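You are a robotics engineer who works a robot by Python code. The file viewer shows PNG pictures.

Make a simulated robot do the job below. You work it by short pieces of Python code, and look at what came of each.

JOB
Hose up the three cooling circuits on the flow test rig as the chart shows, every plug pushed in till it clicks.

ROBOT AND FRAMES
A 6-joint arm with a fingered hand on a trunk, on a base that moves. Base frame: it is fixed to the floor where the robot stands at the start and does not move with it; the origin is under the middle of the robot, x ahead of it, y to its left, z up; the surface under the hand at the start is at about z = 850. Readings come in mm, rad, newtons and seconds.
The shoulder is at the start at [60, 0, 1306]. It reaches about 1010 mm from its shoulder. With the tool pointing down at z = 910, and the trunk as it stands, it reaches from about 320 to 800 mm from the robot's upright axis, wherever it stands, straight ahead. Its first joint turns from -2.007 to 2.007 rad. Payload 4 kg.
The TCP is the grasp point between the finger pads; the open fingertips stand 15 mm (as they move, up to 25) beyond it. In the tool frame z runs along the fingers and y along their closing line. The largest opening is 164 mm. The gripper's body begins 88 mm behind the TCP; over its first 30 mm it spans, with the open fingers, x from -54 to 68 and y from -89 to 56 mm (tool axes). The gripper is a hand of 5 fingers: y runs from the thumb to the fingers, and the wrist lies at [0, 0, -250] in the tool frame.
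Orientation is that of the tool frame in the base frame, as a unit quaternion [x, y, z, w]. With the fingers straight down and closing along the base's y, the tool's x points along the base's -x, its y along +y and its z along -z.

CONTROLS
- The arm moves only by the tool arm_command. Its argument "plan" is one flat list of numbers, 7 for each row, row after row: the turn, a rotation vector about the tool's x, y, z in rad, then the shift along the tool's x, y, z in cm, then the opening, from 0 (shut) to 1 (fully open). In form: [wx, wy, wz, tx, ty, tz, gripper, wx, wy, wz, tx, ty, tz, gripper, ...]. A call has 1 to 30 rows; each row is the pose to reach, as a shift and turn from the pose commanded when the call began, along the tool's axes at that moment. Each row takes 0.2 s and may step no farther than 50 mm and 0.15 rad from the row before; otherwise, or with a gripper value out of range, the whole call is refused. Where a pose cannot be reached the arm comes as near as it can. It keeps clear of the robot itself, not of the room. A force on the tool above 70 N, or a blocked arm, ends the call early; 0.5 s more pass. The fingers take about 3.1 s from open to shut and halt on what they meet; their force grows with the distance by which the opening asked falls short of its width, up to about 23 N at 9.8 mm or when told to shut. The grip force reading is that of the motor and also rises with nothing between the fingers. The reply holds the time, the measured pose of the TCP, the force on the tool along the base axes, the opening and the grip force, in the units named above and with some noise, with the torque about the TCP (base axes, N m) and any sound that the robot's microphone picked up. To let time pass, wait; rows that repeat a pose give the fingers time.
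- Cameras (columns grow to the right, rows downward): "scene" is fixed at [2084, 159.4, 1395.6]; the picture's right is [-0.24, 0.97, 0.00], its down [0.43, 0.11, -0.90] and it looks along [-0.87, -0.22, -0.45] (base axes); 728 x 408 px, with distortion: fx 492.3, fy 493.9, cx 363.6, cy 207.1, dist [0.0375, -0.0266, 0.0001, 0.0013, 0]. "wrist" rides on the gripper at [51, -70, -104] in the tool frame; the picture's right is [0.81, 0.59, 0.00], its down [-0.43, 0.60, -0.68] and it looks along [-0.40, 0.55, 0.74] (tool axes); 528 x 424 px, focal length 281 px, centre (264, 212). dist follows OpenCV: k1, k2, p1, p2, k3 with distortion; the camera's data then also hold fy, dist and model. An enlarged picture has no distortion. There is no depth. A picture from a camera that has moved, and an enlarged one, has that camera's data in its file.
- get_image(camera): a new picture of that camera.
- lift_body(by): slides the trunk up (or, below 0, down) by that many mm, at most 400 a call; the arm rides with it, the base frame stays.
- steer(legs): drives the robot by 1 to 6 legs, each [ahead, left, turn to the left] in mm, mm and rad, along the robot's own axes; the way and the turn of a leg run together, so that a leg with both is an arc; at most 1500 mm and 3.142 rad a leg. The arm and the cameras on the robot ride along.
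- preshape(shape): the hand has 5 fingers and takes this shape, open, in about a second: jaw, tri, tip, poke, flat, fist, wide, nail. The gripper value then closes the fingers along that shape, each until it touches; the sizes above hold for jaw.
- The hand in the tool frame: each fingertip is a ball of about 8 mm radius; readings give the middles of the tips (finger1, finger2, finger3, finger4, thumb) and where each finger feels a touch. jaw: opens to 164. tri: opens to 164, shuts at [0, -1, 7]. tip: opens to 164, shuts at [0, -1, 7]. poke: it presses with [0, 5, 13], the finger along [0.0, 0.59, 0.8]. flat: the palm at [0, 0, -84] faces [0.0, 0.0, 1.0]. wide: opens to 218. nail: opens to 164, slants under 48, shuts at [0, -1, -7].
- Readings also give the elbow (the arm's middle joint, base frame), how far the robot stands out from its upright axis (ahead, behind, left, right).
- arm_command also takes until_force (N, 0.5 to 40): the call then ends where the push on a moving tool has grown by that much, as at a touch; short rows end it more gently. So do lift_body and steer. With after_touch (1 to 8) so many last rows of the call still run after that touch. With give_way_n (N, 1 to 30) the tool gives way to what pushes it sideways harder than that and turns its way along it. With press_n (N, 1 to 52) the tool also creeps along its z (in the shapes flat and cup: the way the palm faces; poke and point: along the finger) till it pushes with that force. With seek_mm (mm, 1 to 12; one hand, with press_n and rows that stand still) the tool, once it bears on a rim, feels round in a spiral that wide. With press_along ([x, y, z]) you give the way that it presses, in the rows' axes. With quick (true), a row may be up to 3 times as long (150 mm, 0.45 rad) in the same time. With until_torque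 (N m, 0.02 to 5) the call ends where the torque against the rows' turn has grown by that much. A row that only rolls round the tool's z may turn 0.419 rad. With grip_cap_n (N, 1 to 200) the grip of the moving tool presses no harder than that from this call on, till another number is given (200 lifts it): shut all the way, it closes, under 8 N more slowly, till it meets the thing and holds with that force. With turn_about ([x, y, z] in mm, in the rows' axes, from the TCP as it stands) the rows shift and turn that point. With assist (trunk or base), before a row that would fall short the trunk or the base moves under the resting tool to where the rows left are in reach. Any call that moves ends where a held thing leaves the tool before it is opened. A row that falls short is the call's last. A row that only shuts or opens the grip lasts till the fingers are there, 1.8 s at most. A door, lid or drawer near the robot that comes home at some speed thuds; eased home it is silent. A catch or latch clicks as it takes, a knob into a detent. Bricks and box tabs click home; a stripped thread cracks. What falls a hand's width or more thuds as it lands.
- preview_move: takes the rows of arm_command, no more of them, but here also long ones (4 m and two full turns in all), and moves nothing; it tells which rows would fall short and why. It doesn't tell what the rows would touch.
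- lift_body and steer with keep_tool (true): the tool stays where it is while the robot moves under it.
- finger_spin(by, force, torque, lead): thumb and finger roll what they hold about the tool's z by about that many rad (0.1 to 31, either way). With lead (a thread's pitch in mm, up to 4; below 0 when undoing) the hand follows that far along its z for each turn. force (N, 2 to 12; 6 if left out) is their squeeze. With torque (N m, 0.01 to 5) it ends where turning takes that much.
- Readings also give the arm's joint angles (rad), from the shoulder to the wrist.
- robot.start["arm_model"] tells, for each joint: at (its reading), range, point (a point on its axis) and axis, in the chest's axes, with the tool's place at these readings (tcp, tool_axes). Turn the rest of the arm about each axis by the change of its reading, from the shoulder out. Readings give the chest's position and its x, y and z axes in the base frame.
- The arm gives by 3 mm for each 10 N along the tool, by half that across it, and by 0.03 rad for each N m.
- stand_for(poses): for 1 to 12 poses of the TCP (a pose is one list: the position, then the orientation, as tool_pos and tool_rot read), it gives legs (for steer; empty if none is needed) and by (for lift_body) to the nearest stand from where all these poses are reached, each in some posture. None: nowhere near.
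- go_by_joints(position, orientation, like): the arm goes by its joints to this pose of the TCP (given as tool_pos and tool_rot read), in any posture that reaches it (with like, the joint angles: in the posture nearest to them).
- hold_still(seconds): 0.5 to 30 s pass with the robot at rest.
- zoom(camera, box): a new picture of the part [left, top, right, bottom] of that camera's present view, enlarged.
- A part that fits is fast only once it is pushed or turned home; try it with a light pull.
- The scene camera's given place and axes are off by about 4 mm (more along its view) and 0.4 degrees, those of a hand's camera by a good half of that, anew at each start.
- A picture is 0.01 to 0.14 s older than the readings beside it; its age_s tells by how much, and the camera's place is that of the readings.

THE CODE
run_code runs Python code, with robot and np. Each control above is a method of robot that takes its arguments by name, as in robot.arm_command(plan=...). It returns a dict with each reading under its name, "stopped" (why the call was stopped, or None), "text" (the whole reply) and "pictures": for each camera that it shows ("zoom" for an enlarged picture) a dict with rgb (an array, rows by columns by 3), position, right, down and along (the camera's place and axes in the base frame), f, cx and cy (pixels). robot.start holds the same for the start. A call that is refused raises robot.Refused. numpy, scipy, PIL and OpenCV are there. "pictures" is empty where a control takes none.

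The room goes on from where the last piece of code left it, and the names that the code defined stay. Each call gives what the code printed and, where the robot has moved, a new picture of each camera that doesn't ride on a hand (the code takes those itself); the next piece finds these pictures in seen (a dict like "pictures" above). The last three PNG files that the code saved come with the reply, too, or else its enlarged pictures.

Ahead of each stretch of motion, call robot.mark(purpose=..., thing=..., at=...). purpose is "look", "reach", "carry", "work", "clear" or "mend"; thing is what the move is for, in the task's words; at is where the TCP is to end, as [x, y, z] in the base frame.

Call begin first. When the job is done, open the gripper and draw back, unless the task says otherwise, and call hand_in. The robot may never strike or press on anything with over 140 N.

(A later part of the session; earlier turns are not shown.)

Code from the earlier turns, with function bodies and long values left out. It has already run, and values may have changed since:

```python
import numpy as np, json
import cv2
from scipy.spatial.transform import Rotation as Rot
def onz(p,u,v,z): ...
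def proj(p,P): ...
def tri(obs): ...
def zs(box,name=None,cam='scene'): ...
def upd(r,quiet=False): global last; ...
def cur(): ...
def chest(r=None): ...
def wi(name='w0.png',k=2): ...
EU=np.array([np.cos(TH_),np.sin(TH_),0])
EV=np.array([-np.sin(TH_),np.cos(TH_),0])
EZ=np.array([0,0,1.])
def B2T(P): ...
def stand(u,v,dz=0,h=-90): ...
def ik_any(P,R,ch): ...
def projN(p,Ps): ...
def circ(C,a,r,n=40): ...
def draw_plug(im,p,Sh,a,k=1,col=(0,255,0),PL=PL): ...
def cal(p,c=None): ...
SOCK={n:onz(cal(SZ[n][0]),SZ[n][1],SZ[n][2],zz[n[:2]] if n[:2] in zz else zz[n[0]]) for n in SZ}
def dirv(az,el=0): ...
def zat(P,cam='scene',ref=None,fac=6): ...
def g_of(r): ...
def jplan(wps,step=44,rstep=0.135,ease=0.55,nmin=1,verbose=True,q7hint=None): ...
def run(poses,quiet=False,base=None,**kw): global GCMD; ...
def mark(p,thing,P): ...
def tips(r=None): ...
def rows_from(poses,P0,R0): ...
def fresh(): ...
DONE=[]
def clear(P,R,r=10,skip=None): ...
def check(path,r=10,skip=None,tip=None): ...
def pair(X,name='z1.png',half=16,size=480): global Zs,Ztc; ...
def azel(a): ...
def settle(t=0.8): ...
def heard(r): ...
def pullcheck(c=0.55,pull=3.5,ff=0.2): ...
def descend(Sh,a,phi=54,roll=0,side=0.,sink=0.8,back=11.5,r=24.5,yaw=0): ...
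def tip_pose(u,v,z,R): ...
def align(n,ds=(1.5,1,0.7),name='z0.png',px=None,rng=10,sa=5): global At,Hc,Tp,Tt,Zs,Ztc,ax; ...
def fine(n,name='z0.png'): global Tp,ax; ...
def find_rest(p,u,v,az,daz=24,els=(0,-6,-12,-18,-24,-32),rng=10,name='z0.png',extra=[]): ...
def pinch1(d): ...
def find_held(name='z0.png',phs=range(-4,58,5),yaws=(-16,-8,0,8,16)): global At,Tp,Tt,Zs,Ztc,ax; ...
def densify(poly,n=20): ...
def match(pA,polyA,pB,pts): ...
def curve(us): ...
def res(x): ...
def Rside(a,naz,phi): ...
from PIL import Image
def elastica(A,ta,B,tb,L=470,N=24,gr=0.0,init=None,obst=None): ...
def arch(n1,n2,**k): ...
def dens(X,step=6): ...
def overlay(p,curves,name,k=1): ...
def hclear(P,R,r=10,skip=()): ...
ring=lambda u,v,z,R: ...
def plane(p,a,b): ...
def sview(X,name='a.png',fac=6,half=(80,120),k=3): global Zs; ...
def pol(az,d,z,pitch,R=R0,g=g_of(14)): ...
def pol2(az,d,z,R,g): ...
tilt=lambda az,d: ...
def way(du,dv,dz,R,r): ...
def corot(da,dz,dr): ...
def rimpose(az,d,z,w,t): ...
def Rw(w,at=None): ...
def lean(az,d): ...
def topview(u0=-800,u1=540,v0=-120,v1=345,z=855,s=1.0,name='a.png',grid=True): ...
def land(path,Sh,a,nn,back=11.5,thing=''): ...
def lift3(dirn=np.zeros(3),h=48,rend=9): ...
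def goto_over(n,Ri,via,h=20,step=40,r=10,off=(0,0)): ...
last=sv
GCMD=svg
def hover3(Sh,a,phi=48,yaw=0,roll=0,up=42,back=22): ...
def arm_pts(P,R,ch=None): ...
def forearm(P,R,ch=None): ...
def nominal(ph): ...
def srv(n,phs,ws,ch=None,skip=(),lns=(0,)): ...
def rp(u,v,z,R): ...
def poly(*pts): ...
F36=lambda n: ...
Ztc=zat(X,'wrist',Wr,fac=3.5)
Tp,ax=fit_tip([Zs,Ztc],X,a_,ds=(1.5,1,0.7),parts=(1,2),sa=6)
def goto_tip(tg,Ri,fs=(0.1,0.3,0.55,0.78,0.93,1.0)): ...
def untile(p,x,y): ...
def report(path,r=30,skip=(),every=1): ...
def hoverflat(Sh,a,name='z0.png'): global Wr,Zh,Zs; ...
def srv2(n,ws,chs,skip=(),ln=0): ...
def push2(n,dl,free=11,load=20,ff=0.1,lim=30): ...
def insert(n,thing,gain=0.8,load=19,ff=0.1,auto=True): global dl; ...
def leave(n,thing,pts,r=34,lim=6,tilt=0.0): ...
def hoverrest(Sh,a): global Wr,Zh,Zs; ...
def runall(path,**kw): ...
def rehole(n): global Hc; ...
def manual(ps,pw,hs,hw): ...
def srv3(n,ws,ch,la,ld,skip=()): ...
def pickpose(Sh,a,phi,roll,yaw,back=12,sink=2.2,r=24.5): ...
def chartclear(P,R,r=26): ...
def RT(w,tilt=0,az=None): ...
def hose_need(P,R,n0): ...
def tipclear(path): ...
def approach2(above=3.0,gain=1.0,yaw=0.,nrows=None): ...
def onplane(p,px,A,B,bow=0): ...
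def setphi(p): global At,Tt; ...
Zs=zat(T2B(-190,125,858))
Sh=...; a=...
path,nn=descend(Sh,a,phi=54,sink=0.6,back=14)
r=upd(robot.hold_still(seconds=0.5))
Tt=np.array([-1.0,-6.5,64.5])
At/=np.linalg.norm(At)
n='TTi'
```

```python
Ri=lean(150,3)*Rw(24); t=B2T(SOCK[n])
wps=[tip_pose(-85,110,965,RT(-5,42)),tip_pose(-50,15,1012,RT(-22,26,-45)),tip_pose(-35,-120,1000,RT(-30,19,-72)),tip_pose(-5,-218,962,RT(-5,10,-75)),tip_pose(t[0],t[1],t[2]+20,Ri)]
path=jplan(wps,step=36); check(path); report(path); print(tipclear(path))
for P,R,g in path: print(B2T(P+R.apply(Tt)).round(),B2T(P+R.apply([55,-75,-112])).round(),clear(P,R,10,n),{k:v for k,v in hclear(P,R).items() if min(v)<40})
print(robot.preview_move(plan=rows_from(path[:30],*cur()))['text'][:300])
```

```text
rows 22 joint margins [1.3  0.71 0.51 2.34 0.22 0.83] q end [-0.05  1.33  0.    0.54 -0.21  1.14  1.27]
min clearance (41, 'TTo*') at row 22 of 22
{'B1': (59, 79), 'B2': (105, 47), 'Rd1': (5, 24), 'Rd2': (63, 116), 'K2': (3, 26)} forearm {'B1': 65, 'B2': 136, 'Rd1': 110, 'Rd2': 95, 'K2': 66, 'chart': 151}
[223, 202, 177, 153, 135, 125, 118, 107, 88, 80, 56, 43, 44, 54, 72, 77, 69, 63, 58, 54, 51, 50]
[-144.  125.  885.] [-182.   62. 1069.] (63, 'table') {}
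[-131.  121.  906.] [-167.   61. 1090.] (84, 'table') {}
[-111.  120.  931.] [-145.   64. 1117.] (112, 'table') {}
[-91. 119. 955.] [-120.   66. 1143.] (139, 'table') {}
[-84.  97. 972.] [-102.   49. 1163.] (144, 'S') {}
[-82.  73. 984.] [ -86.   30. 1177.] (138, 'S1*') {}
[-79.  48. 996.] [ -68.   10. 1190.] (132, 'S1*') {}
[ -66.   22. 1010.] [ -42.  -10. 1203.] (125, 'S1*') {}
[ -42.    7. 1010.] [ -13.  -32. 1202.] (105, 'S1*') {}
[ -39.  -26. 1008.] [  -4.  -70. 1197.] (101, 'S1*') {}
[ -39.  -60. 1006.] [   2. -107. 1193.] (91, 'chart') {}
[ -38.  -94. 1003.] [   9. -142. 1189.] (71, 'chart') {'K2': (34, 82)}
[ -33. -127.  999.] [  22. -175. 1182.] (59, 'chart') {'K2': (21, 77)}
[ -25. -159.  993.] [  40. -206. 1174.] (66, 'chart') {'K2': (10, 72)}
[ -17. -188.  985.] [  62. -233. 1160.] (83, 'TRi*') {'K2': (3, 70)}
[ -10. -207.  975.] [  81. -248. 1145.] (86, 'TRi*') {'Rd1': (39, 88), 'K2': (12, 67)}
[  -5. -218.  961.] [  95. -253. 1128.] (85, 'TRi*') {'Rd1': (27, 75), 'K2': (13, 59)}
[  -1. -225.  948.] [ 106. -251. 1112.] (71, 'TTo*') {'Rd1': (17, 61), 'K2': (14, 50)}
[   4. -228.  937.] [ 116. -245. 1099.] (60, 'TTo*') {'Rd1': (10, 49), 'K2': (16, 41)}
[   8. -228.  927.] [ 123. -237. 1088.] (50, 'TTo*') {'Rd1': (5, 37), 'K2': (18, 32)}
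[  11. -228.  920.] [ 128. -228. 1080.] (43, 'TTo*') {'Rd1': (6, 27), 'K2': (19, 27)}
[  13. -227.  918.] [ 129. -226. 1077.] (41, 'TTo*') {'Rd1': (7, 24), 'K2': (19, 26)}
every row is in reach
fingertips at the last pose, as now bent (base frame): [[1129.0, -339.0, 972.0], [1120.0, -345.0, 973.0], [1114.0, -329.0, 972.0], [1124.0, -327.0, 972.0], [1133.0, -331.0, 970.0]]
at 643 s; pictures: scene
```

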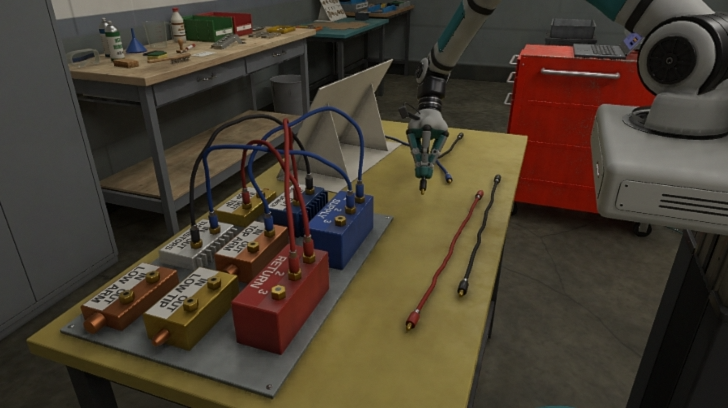

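```python
wps=[tip_pose(-85,110,965,RT(-5,42)),tip_pose(-52,15,1012,RT(-22,26,-45)),tip_pose(-48,-120,1000,RT(-30,19,-72)),tip_pose(-20,-222,962,RT(-5,10,-75)),tip_pose(t[0],t[1],t[2]+20,Ri)]
path=jplan(wps,step=36); check(path); report(path)
mark('carry','black hose plug to TOP TIP IN',path[-1][0])
r=run(path); print(heard(r),r['fingertips']); settle(0.8)
d=align(n); Z=zs([180,70,460,230],'b.png')
```

```text
rows 22 joint margins [1.3  0.71 0.51 2.34 0.22 0.85] q end [-0.05  1.33  0.    0.54 -0.21  1.14  1.27]
min clearance (41, 'TTo*') at row 22 of 22
{'B1': (65, 79), 'B2': (105, 47), 'Rd1': (7, 24), 'Rd2': (76, 116), 'K2': (19, 26)} forearm {'B1': 65, 'B2': 136, 'Rd1': 111, 'Rd2': 95, 'K2': 67, 'chart': 151}
t 648.3 stop None pos [1127.1, -331.7, 981.7] F [-0.7, 0.0, -0.9] T [-0.01, -0.03, 0.0] w 0.1 gf 7.6 q [-0.049, 1.299, 0.0, 0.592, -0.218, 1.114, 1.281]
[] [[7.2, -2.0, 10.4], [10.1, 8.4, 11.9], [-8.3, 7.9, 12.5], [-5.6, -0.4, 10.5], [0.2, -10.2, 9.7]]
coarse 3.66 (4, -4) 0.12
tip [  17.98 -227.91  916.71] axis(uvz) [ 0.18  0.01 -0.98] res 0.13 [105, 61] | tool: shoulder [ 1.93  4.2  27.68] axis [ 0.   -0.39  0.92] phi 23.1
spacing 18.4 behind shoulder 15.8 axis outside pinch by 2.4 side 1.0
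hole [  15.18 -225.05  902.75] vs map [2.67 2.   5.25] e 1.42 r,score [(4.65, 0.0), (5.19, 0.47)] | hole-tip [ -2.8    2.85 -13.96] tilt 10.3
at 651 s; pictures: scene, z0.png, b.png
```

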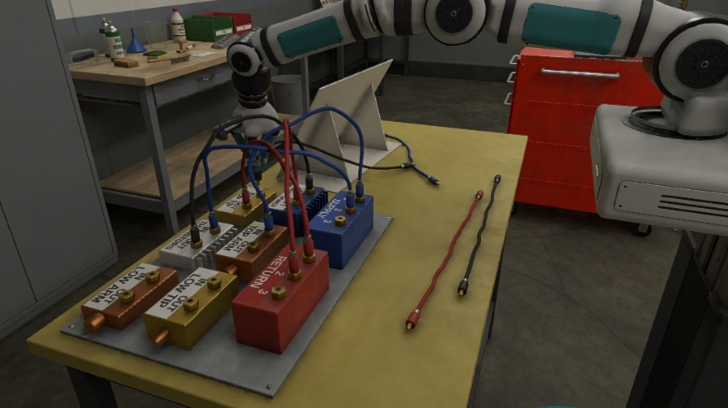

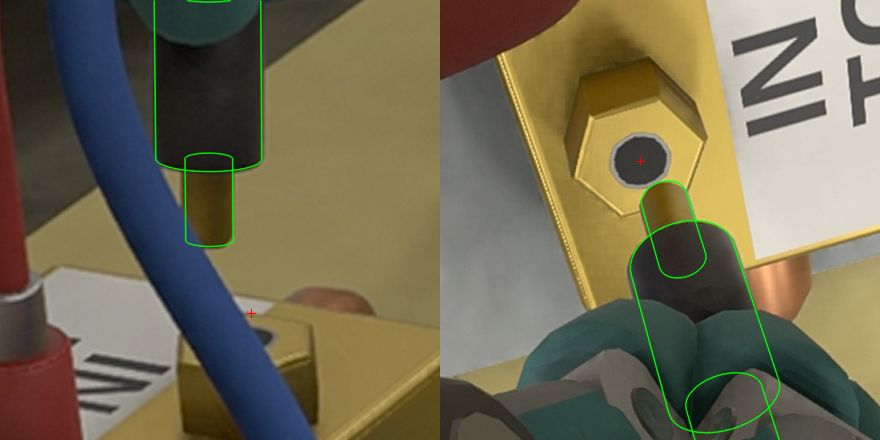

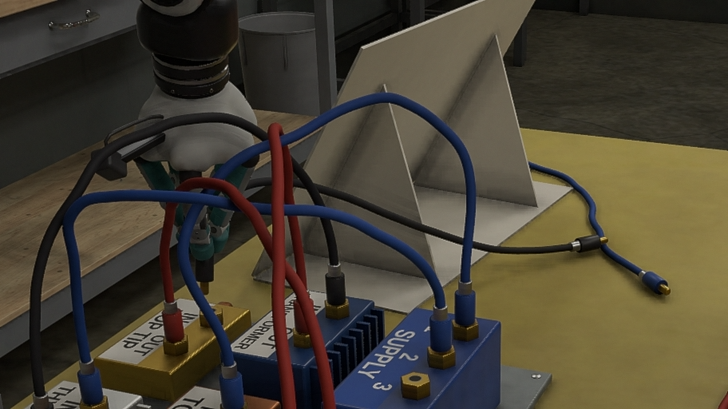

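```python
hs=untile(Zs,248,337); hw=untile(Ztc,641-440,161); print(np.array(hs)-proj(Zs,SOCK[n]))
Hc,e=tri([(Zs,*hs),(Ztc,*hw)]); print(B2T(Hc),B2T(SOCK[n]),e,B2T(Hc)-B2T(Tp))
for g_ in (0,0.2,0.35,0.5,0.7):
  for yw in (0,5):
    pa=approach2(3.0,g_,yw); P1,R1,_=pa[-1]; sh=-np.r_[ax[:2],0]*-52*(1-g_)
    print(g_,yw,np.round(sh,1),{k:v for k,v in hclear(P1+sh-16*EZ,R1).items() if min(v)<30},clear(P1+sh-16*EZ,R1,10,n),round(float(ik_any(P1+sh-16*EZ,R1,chest())[1]),2))
Zf=zat(onz(cal(Z),590,243,862),fac=6); Image.fromarray(Zf['rgb']).save('z1.png'); print(B2T(onz(cal(Z),590,243,864)))
Wr=cal(wi('a.png'))
```

```text
[ 1.69 -0.92]
[  13.21 -226.01  898.26] [  12.5  -227.06  897.5 ] [0.21551135077560385, 0.2155113507757414] [ -4.76   1.9  -18.45]
0 0 [ 9.3 -0.4  0. ] {'Rd1': (2, 13), 'K2': (8, 42)} (15, 'TTo*') 0.32
0 5 [ 9.3 -0.4  0. ] {'Rd1': (9, 3), 'K2': (5, 41)} (18, 'TTo*') 0.41
0.2 0 [ 7.4 -0.3  0. ] {'Rd1': (-1, 13), 'K2': (4, 42)} (15, 'TTo*') 0.32
0.2 5 [ 7.4 -0.3  0. ] {'Rd1': (6, 4), 'K2': (1, 41)} (18, 'TTo*') 0.41
0.35 0 [ 6.  -0.3  0. ] {'Rd1': (-3, 14), 'K2': (2, 42)} (14, 'TTo*') 0.32
0.35 5 [ 6.  -0.3  0. ] {'Rd1': (4, 5), 'K2': (-2, 41)} (17, 'TTo*') 0.4
0.5 0 [ 4.6 -0.2  0. ] {'B2': (90, 28), 'Rd1': (-5, 16), 'K2': (-1, 42)} (13, 'TTo*') 0.31
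0.5 5 [ 4.6 -0.2  0. ] {'B2': (92, 28), 'Rd1': (1, 7), 'K2': (-4, 41)} (16, 'TTo*') 0.4
0.7 0 [ 2.8 -0.1  0. ] {'B2': (82, 24), 'Rd1': (-9, 18), 'K2': (-4, 42)} (13, 'TTo*') 0.3
0.7 5 [ 2.8 -0.1  0. ] {'B2': (84, 25), 'Rd1': (-3, 11), 'K2': (-8, 42)} (15, 'TTo*') 0.39
[-350.74   37.1   864.  ]
at 654 s; pictures: z1.png, a.png
```

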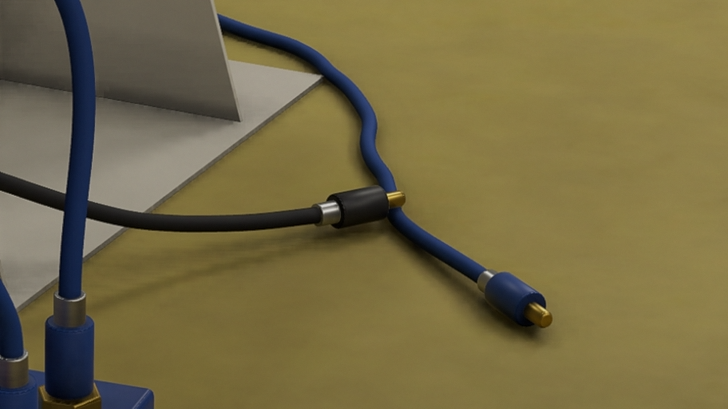

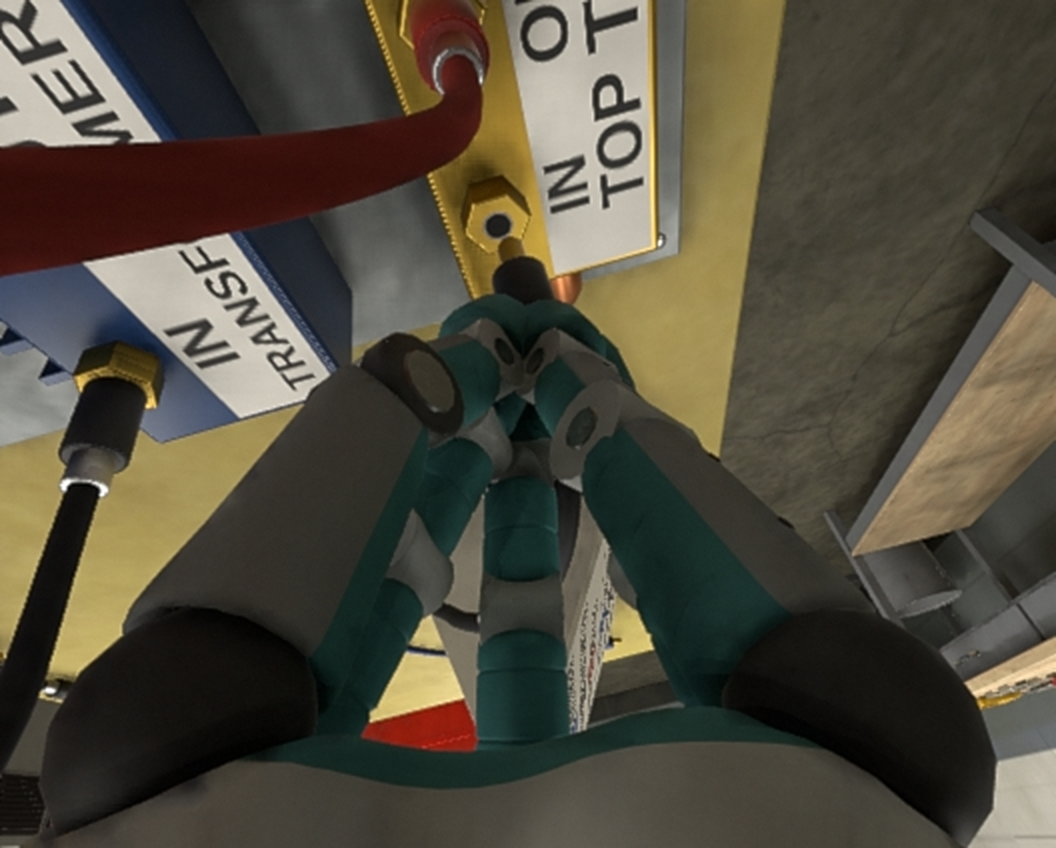

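```python
pa=approach2(3.0,0.58,3); mark('carry','black hose plug to TOP TIP IN',pa[-1][0])
r=run(pa); settle(0.7); pair(Hc+5*EZ,name='b.png'); dl=fine(n)
```

```text
t 654.7 stop None pos [1128.2, -328.2, 965.8] F [0.3, 1.3, -0.7] T [-0.01, -0.01, 0.0] w 0.1 gf 8.3 q [-0.082, 1.285, 0.0, 0.674, -0.344, 1.045, 1.325]
tip [  12.1  -228.27  901.38] axis(uvz) [ 0.02  0.04 -1.  ] res 0.18 [65, 22] | tool: shoulder [ 5.72  5.62 29.06] axis [-0.05 -0.36  0.93] phi 21.1
hole-tip [ 1.11  2.26 -3.13]
at 656 s; pictures: scene, b.png, z0.png
```

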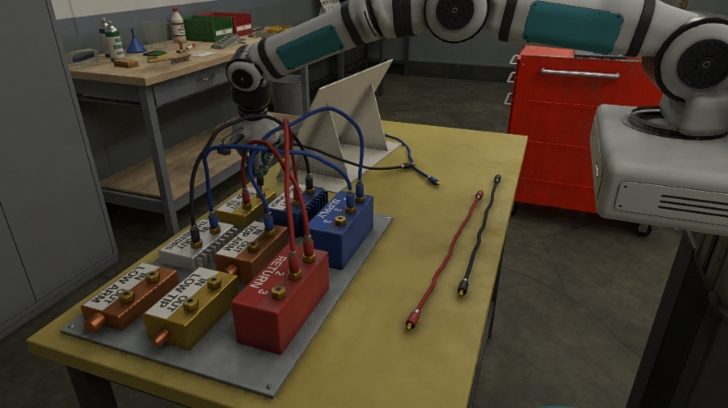

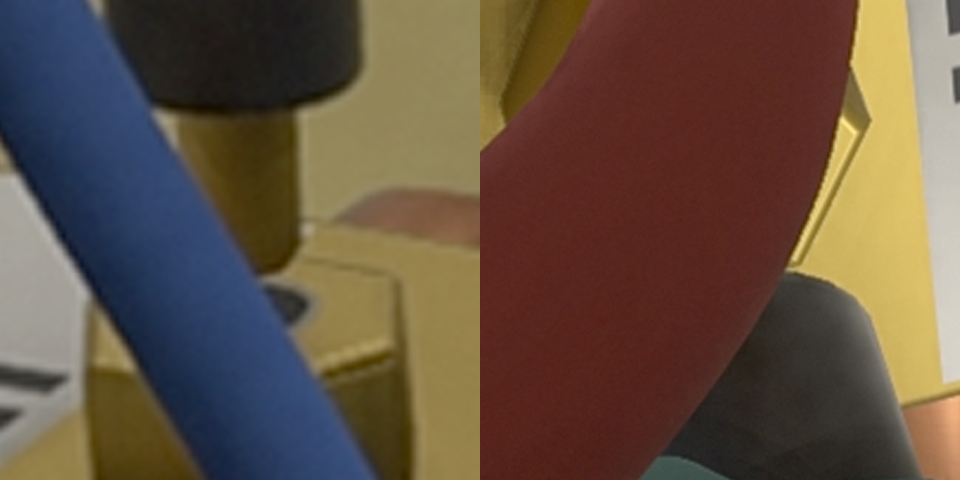

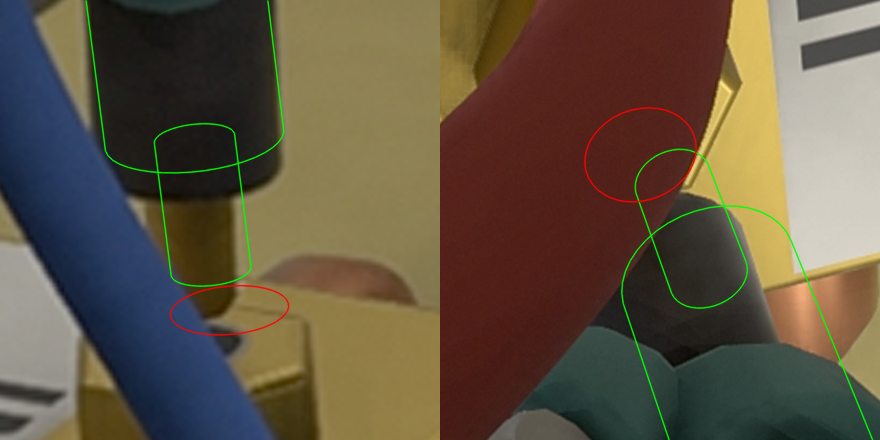

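```python
P,R=fresh(); X=P+R.apply(Tt); aa=R.apply(At); print('predicted hole-tip',B2T(Hc)-B2T(X),'tilt',np.degrees(np.arccos(-aa[2])),azel(aa))
pair(Hc+5*EZ,name='b.png'); tl=[]
for p in (Zs,Ztc):
    M=Hc+9*EZ; c=proj(p,M); sc=p['f']/((M-p['position'])@p['along']); hh=22*sc; k=600/(2*hh)
    q=dict(p); q['f']=p['f']*k; q['cx']=(p['cx']-c[0]+hh)*k; q['cy']=(p['cy']-c[1]+hh)*k
    im=cv2.warpAffine(p['rgb'],np.array([[k,0,(hh-c[0])*k],[0,k,(hh-c[1])*k]]),(600,600),flags=cv2.INTER_CUBIC); im=(255*(im/255.)**0.7).astype(np.uint8)
    draw_plug(im,q,X-39*aa,aa)
    for rr in (5.3,11): cv2.polylines(im,[(projN(q,circ(Hc,EZ,rr))*16).astype(np.int32)],True,(255,0,0),1,cv2.LINE_AA,4)
    tl.append(im)
Image.fromarray(np.hstack(tl)).save('z0.png'); Wn=cal(wi('a.png'))
```

```text
predicted hole-tip [-0.86 -0.69 -3.94] tilt 4.262466672947957 (np.float64(4.065169778921936), np.float64(-85.73753332705188))
at 660 s; pictures: b.png, z0.png, a.png
```

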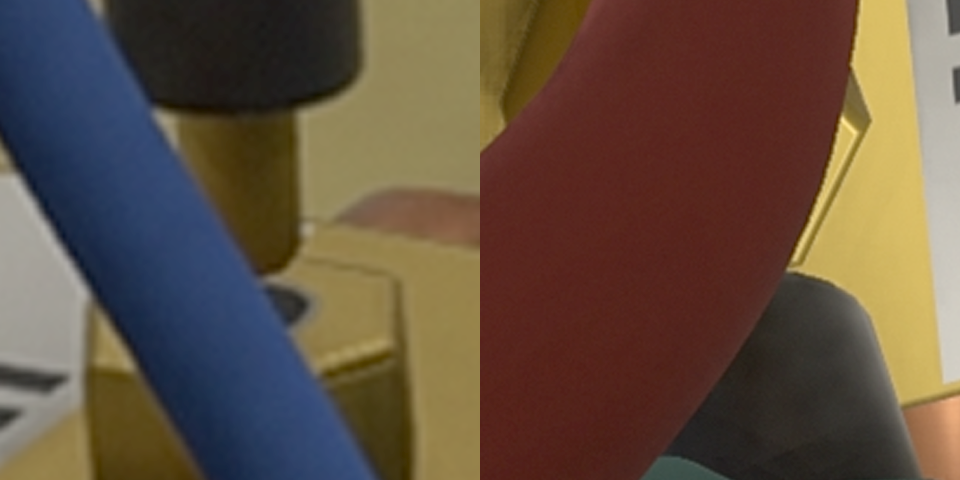

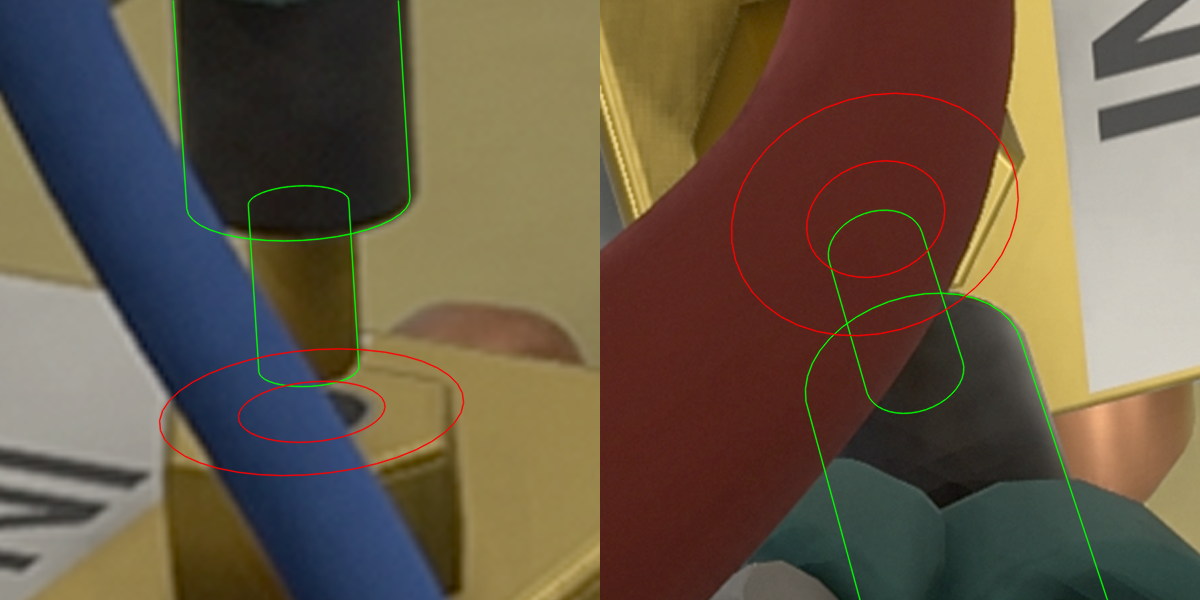

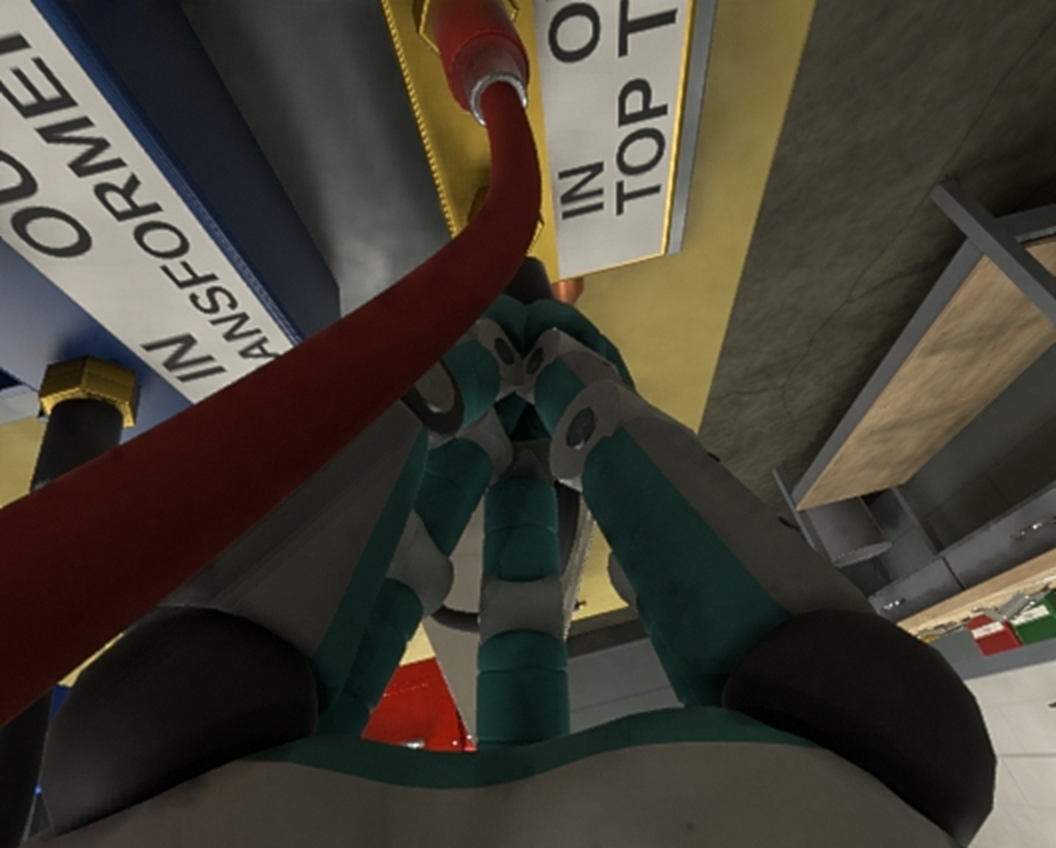

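```python
Tp,ax=X,aa; dl=Hc-X
mark('work','black hose plug in TOP TIP IN',cur()[0]-21*EZ)
r=push2(n,np.r_[dl[:2]*0.8,0],free=13,load=20,ff=0.08)
```

```text
t 663.1 stop None pos [1129.9, -331.2, 946.9] F [0.3, 0.4, 22.1] T [-0.1, 0.27, 0.0] w 0.1 gf 8.0 q [-0.086, 1.33, 0.0, 0.648, -0.365, 1.016, 1.346]
HEARD [] moved [  1.03  -2.23 -18.91] [[7.2, -2.0, 10.4], [9.0, 7.9, 11.7], [-7.3, 9.8, 12.2], [-5.6, -0.4, 10.5], [0.2, -10.2, 9.7]]
at 664 s; pictures: scene, z1.png
```

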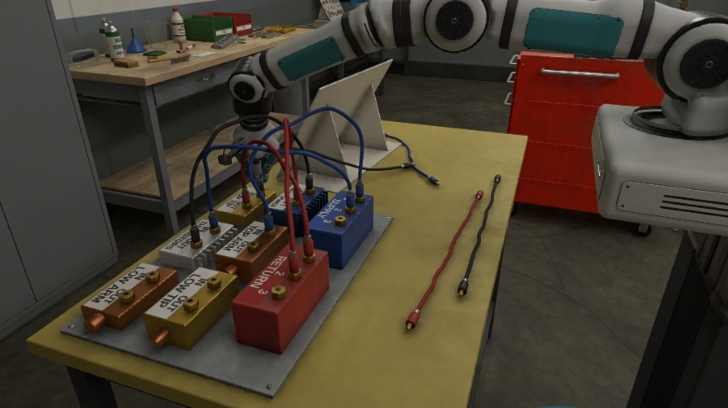

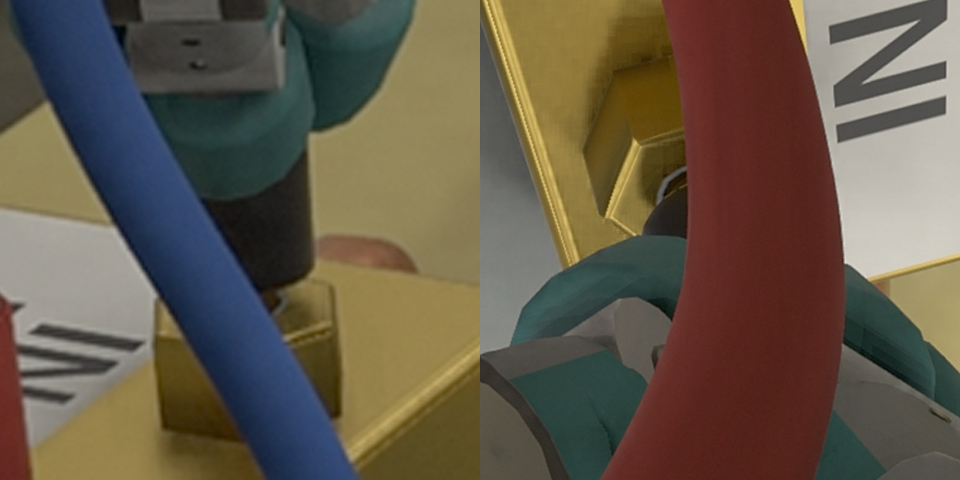

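```python
def ov2(plugs,name='z0.png',half=26,up=14):
    tl=[]
    for p in (Zs,Ztc):
        M=Hc+up*EZ; c=proj(p,M); sc=p['f']/((M-p['position'])@p['along']); hh=half*sc; k=600/(2*hh)
        q=dict(p); q['f']=p['f']*k; q['cx']=(p['cx']-c[0]+hh)*k; q['cy']=(p['cy']-c[1]+hh)*k
        im=cv2.warpAffine(p['rgb'],np.array([[k,0,(hh-c[0])*k],[0,k,(hh-c[1])*k]]),(600,600),flags=cv2.INTER_CUBIC); im=(255*(im/255.)**0.65).astype(np.uint8)
        for X_,a_ in plugs: draw_plug(im,q,X_-39*a_,a_)
        for rr in (5.3,11): cv2.polylines(im,[(projN(q,circ(Hc,EZ,rr))*16).astype(np.int32)],True,(255,0,0),1,cv2.LINE_AA,4)
        tl.append(im)
    Image.fromarray(np.hstack(tl)).save(name)
ov2([(Hc-9*EZ,-EZ)])
tp=tips(); print([ (B2T(x)-B2T(Hc)).round(1) for x in tp], (B2T((tp[1]+tp[2])/2)-B2T(Hc)).round(1), last['force'])
```

```text
[array([11.6, -0.9, 38.5]), array([ 3.7, -6.9, 40.8]), array([-5.5,  6.6, 40.3]), array([ 4.3,  9.7, 38.4]), array([15.4,  8.9, 36. ])] [-0.9 -0.1 40.5] [0.3, 0.4, 22.1]
at 664 s; pictures: z0.png
```

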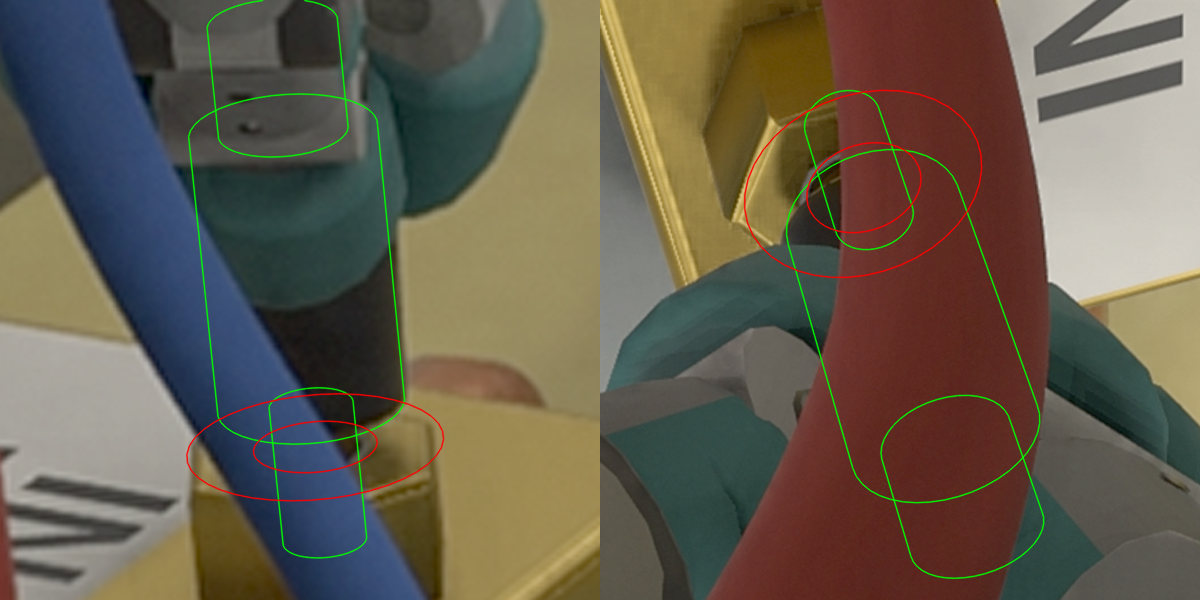

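```python
P0,R0=cur(); s=dirv(-5)*3.5
mark('work','black hose plug in TOP TIP IN',P0+s-5*EZ)
r=run([(P0+s*min(1,i/3)-EZ*z,R0,GCMD) for i,z in zip(range(1,8),(0,0.5,1.5,3,5,7,9))],until_force=10); print(heard(r),cur()[0]-P0,r['fingertips'])
pair(Hc+8*EZ,half=28)
```

```text
t 665.8 stop stopped in row 7: the force on the tool changed by as much as was asked; the commanded pose now lies on the row's line, as far along as the tool got pos [1132.7, -334.4, 945.7] F [0.4, 2.9, 8.5] T [-0.03, 0.15, -0.03] w 0.1 gf 8.2 q [-0.093, 1.335, 0.0, 0.639, -0.375, 1.018, 1.36]
['heard: snap'] [ 2.8 -3.2 -1.2] [[7.2, -2.0, 10.4], [9.0, 7.9, 11.7], [-8.9, 8.1, 11.6], [-6.6, -1.5, 9.8], [0.2, -10.2, 9.7]]
at 666 s; pictures: scene, z1.png
```

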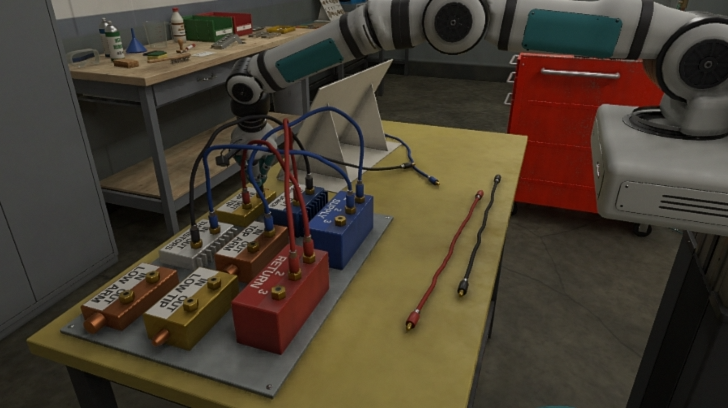

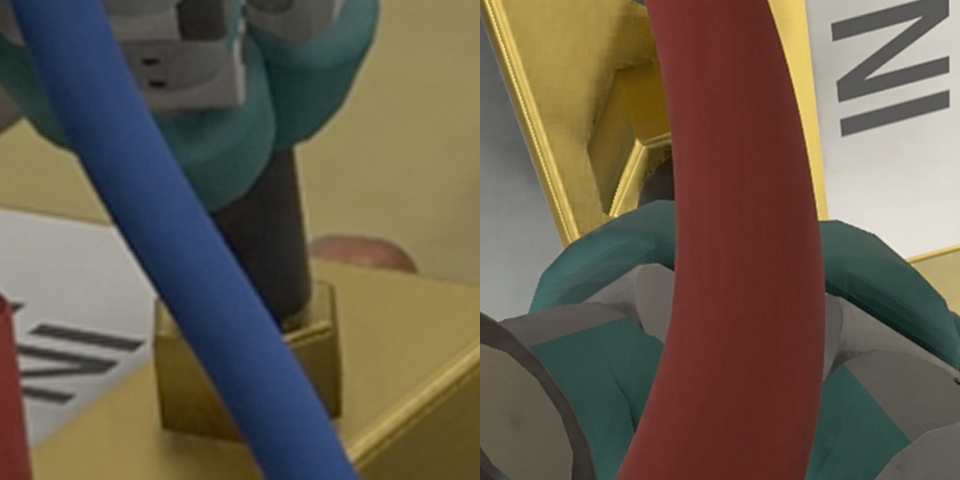

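```python
mark('work','black hose plug in TOP TIP IN',cur()[0]+5*EZ)
r=pullcheck(c=0.8,pull=5); pair(Hc+8*EZ,half=28)
P0,R0=cur(); C0=P0+R0.apply([0,9,12])
def up_path(H,dw,ld,shift,r=28,n_=16,zrot=(20,120)):
    out=[]
    for z in np.linspace(H/n_,H,n_):
        f=np.clip((z-zrot[0])/(zrot[1]-zrot[0]),0,1); f=f*f*(3-2*f)
        R=lean(110,ld*z/H)*R0*Rot.from_rotvec([0,0,np.radians(dw*f)])
        out.append((P0+EZ*(z-2)+shift*min(1,z/H*1.3),R,g_of(r)))
    return out
for dw,ld,sh in ((0,8,0*EU),(25,8,0*EU),(25,12,-10*EV),(40,12,-10*EV-8*EU),(25,14,-25*EV)):
    pa=up_path(175,dw,ld,sh); print(dw,ld,round(azel(pa[-1][1].apply([0,-1,0]))[0]),[round(float(ik_any(P,R,chest())[1]),2) for P,R,g in pa[::3]])
    print('   Rd1',[min(hclear(P,R,28)['Rd1']) for P,R,g in pa],'K2',[min(hclear(P,R,28)['K2']) for P,R,g in pa])
```

```text
t 667.6 stop None pos [1132.4, -333.7, 949.7] F [0.3, 0.5, -4.9] T [0.03, -0.05, -0.05] w 0.1 gf 8.3 q [-0.091, 1.319, 0.0, 0.651, -0.367, 1.023, 1.353]
moved [-0.3  0.7  4. ] []
0 8 24 [0.4, 0.42, 0.43, 0.43, 0.43, 0.42]
   Rd1 [-4, -4, -1, 2, 1, 0, 1, 3, 7, 14, 22, 29, 37, 44, 52, 61] K2 [-6, -4, 1, 3, 4, 0, -2, 1, 6, 12, 13, 13, 14, 15, 19, 25]
25 8 358 [0.4, 0.42, 0.43, 0.43, 0.43, 0.42]
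   Rd1 [-4, -4, -1, -1, -5, -9, -4, 4, 13, 22, 30, 37, 44, 51, 59, 68] K2 [-6, -4, 1, 3, 2, 3, 2, 5, 8, 8, 8, 8, 9, 15, 22, 30]
25 12 357 [0.4, 0.44, 0.47, 0.49, 0.5, 0.51]
   Rd1 [-5, -4, -2, -3, -8, -9, -1, 9, 18, 27, 35, 43, 50, 57, 65, 73] K2 [-6, -3, 2, 4, 4, 5, 5, 7, 12, 13, 14, 15, 16, 19, 24, 31]
40 12 343 [0.4, 0.44, 0.47, 0.49, 0.5, 0.52]
   Rd1 [-4, -3, 0, -4, -10, -4, 8, 21, 32, 41, 45, 50, 55, 61, 66, 73] K2 [-5, -2, 3, 6, 4, 5, 5, 6, 11, 15, 16, 17, 18, 20, 24, 30]
25 14 357 [0.4, 0.44, 0.46, 0.48, 0.5, 0.53]
   Rd1 [-5, -5, -3, -6, -11, -5, 6, 16, 26, 36, 45, 53, 58, 64, 69, 76] K2 [-5, -2, 3, 8, 8, 10, 11, 13, 17, 23, 25, 27, 28, 29, 33, 37]
at 668 s; pictures: scene, z1.png
```

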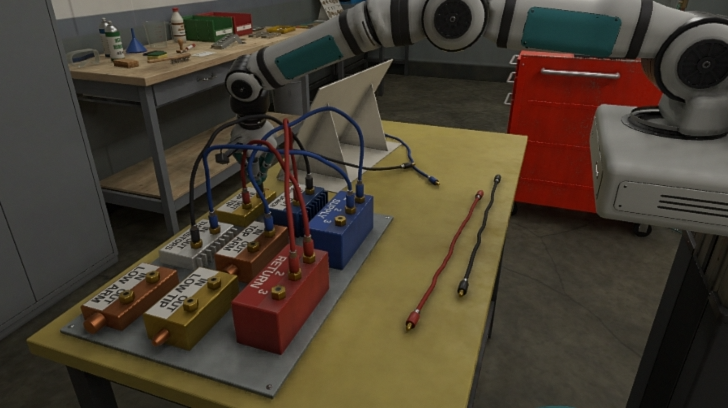

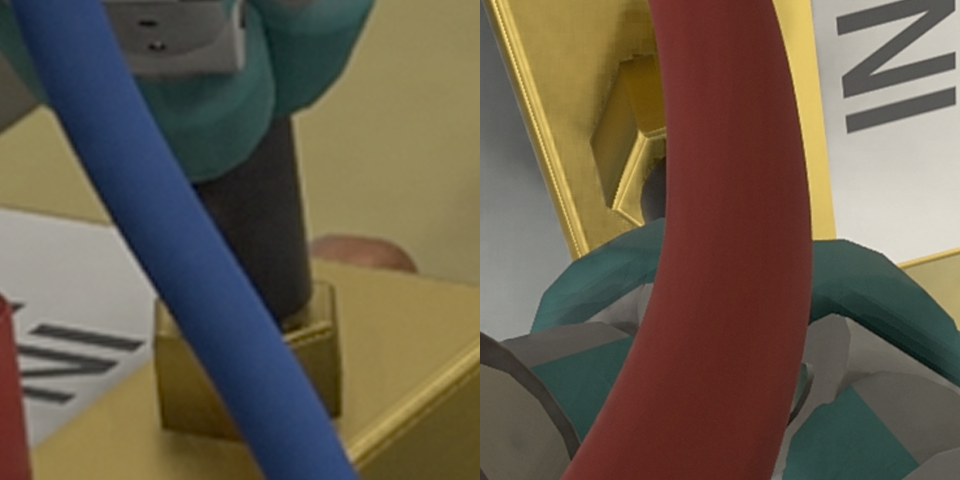

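```python
DONE.append('TTi')
pa=up_path(180,22,8,-14*EV-5*EU,r=27,n_=28,zrot=(55,160))
print([min(min(v) for v in hclear(P,R,27).values()) for P,R,g in pa])
mark('clear','black hose plug in TOP TIP IN',pa[-1][0])
run([(P0-2*EZ,R0,g_of(27))],grip_cap_n=200,quiet=True)
r=run(pa,until_force=5,base=(P0-2*EZ,R0)); print(heard(r)); settle(0.6); fresh()
Wr=cal(wi('a.png')); Z=zs([180,40,460,230],'b.png')
```

```text
[-6, -5, -4, -3, -1, 0, 0, -1, -2, -3, -2, 0, 3, 7, 11, 16, 22, 24, 24, 24, 25, 25, 27, 29, 32, 35, 39, 44]
t 676.7 stop None pos [1124.1, -347.3, 1127.8] F [-0.5, -0.1, -0.9] T [0.02, 0.04, -0.04] w 38.3 gf 0.1 q [-0.07, 1.0, 0.0, 0.808, -0.312, 1.035, 1.684]
[]
at 677 s; pictures: scene, a.png, b.png
```

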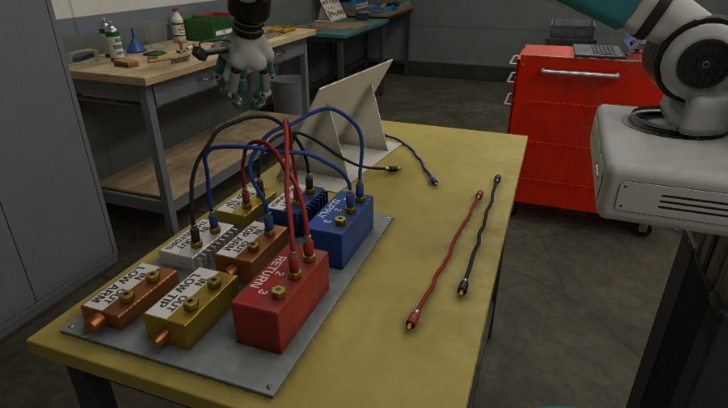

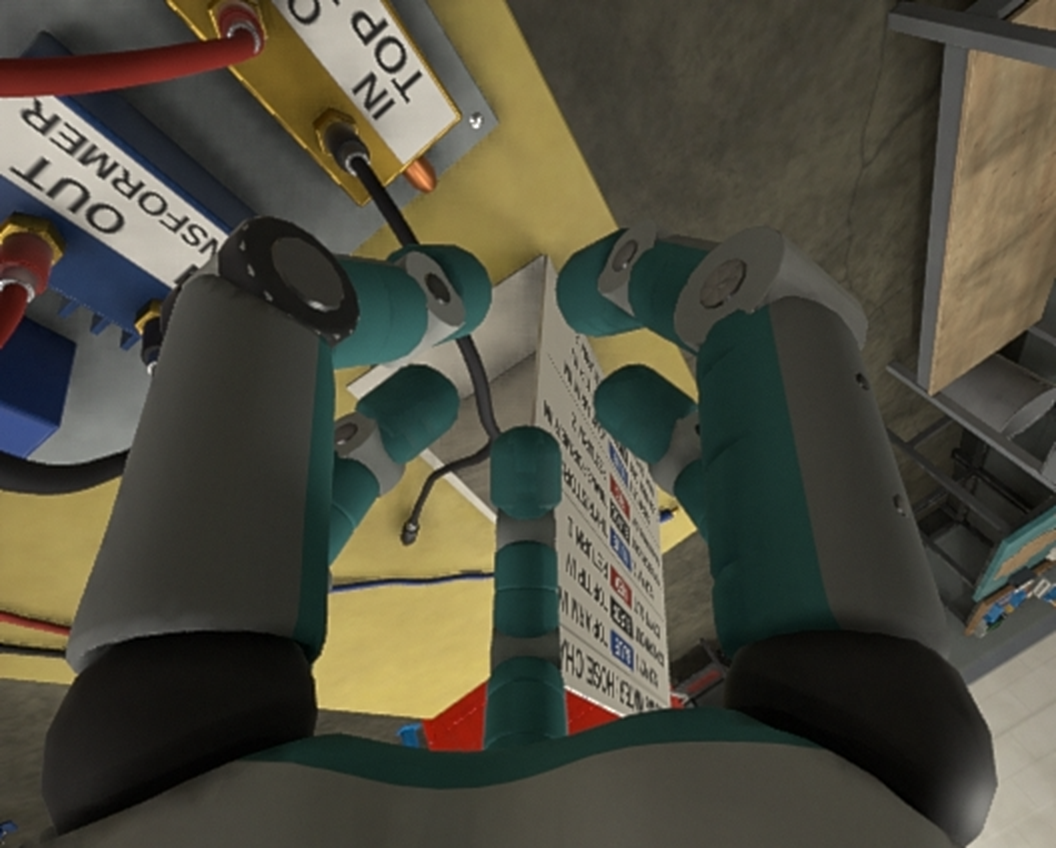

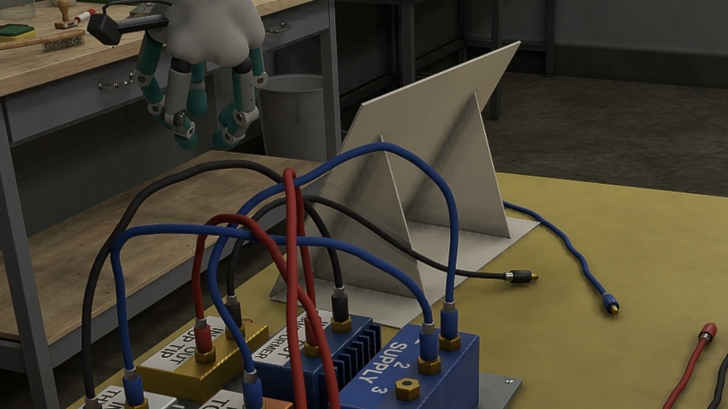

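```python
Zc=cal(Z); X=onz(Zc,520,277,860); t=B2T(X); Zs=zat(X); Image.fromarray(Zs['rgb']).save('z1.png')
Sh,a=find_rest(Zs,t[0],t[1],132,daz=18,els=(0,-6,-12,-18)); print(B2T(Sh),azel(a))
n='TAo'
for p_ in (7,15,27):
    setphi(p_); print('phi',p_); srv3(n,(-45,-30,-15,0,15,30,45,60,90),stand(150,622,-47),90,0)
```

```text
rest fits [(2.24, [-309.8, -9.8, 135.9, -10.3, 0.1]), (2.23, [-310.3, -10.1, 134.9, -9.9, 0.0]), (2.2, [-308.9, -9.2, 138.7, -11.2, 0.2])]
[-309.81   -9.79  862.63] (np.float64(135.94561180955006), np.float64(-10.290594844503538))
phi 7
TAo w -45 0.27 (25, 'TAi*') [{'B2': (13, 61), 'Rd1': (15, 110)}, {'B1': (16, 102), 'B2': (19, 58), 'Rd1': (19, 110)}] {} cam [ 284. -205. 1069.]
TAo w -30 0.31 (27, 'TAi*') [{'B1': (28, 131), 'B2': (14, 84), 'Rd1': (10, 120)}, {'B1': (14, 119), 'B2': (21, 83), 'Rd1': (14, 119)}] {} cam [ 311. -194. 1069.]
TAo w -15 0.36 (31, 'TAi*') [{'B1': (28, 144), 'B2': (17, 104), 'Rd1': (6, 125)}, {'B1': (18, 133), 'B2': (25, 102), 'Rd1': (9, 122)}] {} cam [ 334. -176. 1069.]
TAo w 0 0.41 (35, 'TAi*') [{'B2': (23, 119), 'Rd1': (4, 124)}, {'B1': (26, 144), 'B2': (29, 117), 'Rd1': (7, 120)}] {} cam [ 351. -152. 1069.]
TAo w 15 0.47 (31, 'TAi*') [{'B2': (28, 128), 'Rd1': (3, 119), 'Rd2': (27, 124)}, {'Rd1': (6, 113)}] {} cam [ 362. -125. 1069.]
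TAo w 30 0.53 (27, 'TAi*') [{'B2': (22, 133), 'Rd1': (4, 110), 'Rd2': (17, 107)}, {'B1': (26, 158), 'B2': (28, 133), 'Rd1': (4, 102), 'Rd2': (26, 102)}] {} cam [ 366.  -96. 1069.]
TAo w 45 0.58 (25, 'TAi*') [{'B2': (17, 134), 'Rd1': (-5, 98), 'Rd2': (11, 86)}, {'B1': (18, 160), 'B2': (24, 134), 'Rd1': (-5, 87), 'Rd2': (22, 77)}] {} cam [ 362.  -67. 1069.]
TAo w 60 0.63 (26, 'TAi*') [{'B1': (29, 163), 'B2': (14, 130), 'Rd1': (-12, 84), 'Rd2': (9, 61)}, {'B1': (14, 159), 'B2': (20, 129), 'Rd1': (-12, 69), 'Rd2': (21, 49)}] {} cam [ 350.  -40. 1069.]
TAo w 90 0.68 (23, 'TAi*') [{'B2': (12, 110), 'Rd1': (-5, 49), 'Rd2': (4, 14)}, {'B1': (23, 143), 'B2': (17, 108), 'Rd1': (-18, 23), 'Rd2': (11, -7)}] {} cam [ 309.    0. 1069.]
phi 15
TAo w -45 0.04 (28, 'TAi*') [{'B2': (21, 72), 'Rd1': (25, 126)}, {'B1': (19, 115), 'B2': (29, 71)}] {} cam [ 295. -216. 1053.]
TAo w -30 0.13 (30, 'TAi*') [{'B2': (26, 97), 'Rd1': (20, 135)}, {'B1': (21, 133), 'Rd1': (29, 137)}] {} cam [ 324. -202. 1053.]
TAo w -15 0.23 (34, 'TAi*') [{'Rd1': (15, 139)}, {'B1': (26, 147), 'Rd1': (23, 139)}] {} cam [ 349. -180. 1053.]
TAo w 0 0.34 (39, 'TAi*') [{'Rd1': (11, 135)}, {'Rd1': (17, 134)}] {} cam [ 367. -152. 1053.]
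TAo w 15 0.46 (34, 'TAi*') [{'Rd1': (9, 127)}, {'Rd1': (13, 124)}] {} cam [ 377. -121. 1053.]
TAo w 30 0.57 (30, 'TAi*') [{'Rd1': (8, 115), 'Rd2': (17, 106)}, {'Rd1': (10, 109), 'Rd2': (25, 101)}] {} cam [ 379.  -88. 1053.]
TAo w 45 0.68 (28, 'TAi*') [{'B2': (29, 148), 'Rd1': (-4, 100), 'Rd2': (7, 81)}, {'B1': (26, 170), 'Rd1': (-4, 89), 'Rd2': (17, 72)}] {} cam [ 373.  -56. 1053.]
TAo w 60 0.78 (27, 'TAi*') [{'B2': (25, 142), 'Rd1': (-13, 80), 'Rd2': (1, 52)}, {'B1': (21, 168), 'Rd1': (-13, 67), 'Rd2': (11, 40)}] {} cam [ 358.  -27. 1053.]
TAo w 90 0.91 (22, 'TAi*') [{'B2': (17, 115), 'Rd1': (-10, 39), 'Rd2': (-10, 3)}, {'B1': (22, 154), 'B2': (22, 117), 'Rd1': (-24, 13), 'Rd2': (-10, -22)}] {} cam [ 309.   16. 1053.]
phi 27
TAo w -45 -9.0 (31, 'TAi*') [{}, {'B1': (26, 134)}] {} cam [ 308. -229. 1025.]
TAo w -30 -0.24 (33, 'TA') [{}, {}] {} cam [ 340. -211. 1025.]
TAo w -15 0.01 (33, 'TA') [{'Rd1': (26, 157)}, {}] {} cam [ 367. -185. 1025.]
TAo w 0 0.2 (33, 'TA') [{'Rd1': (22, 151)}, {}] {} cam [ 385. -152. 1025.]
TAo w 15 0.39 (33, 'TA') [{'Rd1': (17, 139)}, {'Rd1': (26, 138)}] {} cam [ 395. -116. 1025.]
TAo w 30 0.57 (32, 'R') [{'Rd1': (13, 121), 'Rd2': (16, 104)}, {'Rd1': (17, 117), 'Rd2': (23, 99)}] {} cam [ 395.  -79. 1025.]
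TAo w 45 0.75 (28, 'R') [{'Rd1': (0, 99), 'Rd2': (3, 72)}, {'Rd1': (0, 92), 'Rd2': (11, 67)}] {} cam [ 386.  -43. 1025.]
TAo w 60 0.93 (22, 'R') [{'Rd1': (-10, 73), 'Rd2': (-12, 38)}, {'Rd1': (-15, 64), 'Rd2': (-5, 30)}] {} cam [ 367.  -11. 1025.]
TAo w 90 0.82 (17, 'R') [{'B2': (23, 124), 'Rd1': (-6, 23), 'Rd2': (-29, -8)}, {'B1': (24, 161), 'Rd1': (-37, 5), 'Rd2': (-37, -7)}] {'Rd2': 31} cam [ 309.   34. 1025.]
at 677 s; pictures: z1.png, z0.png
```

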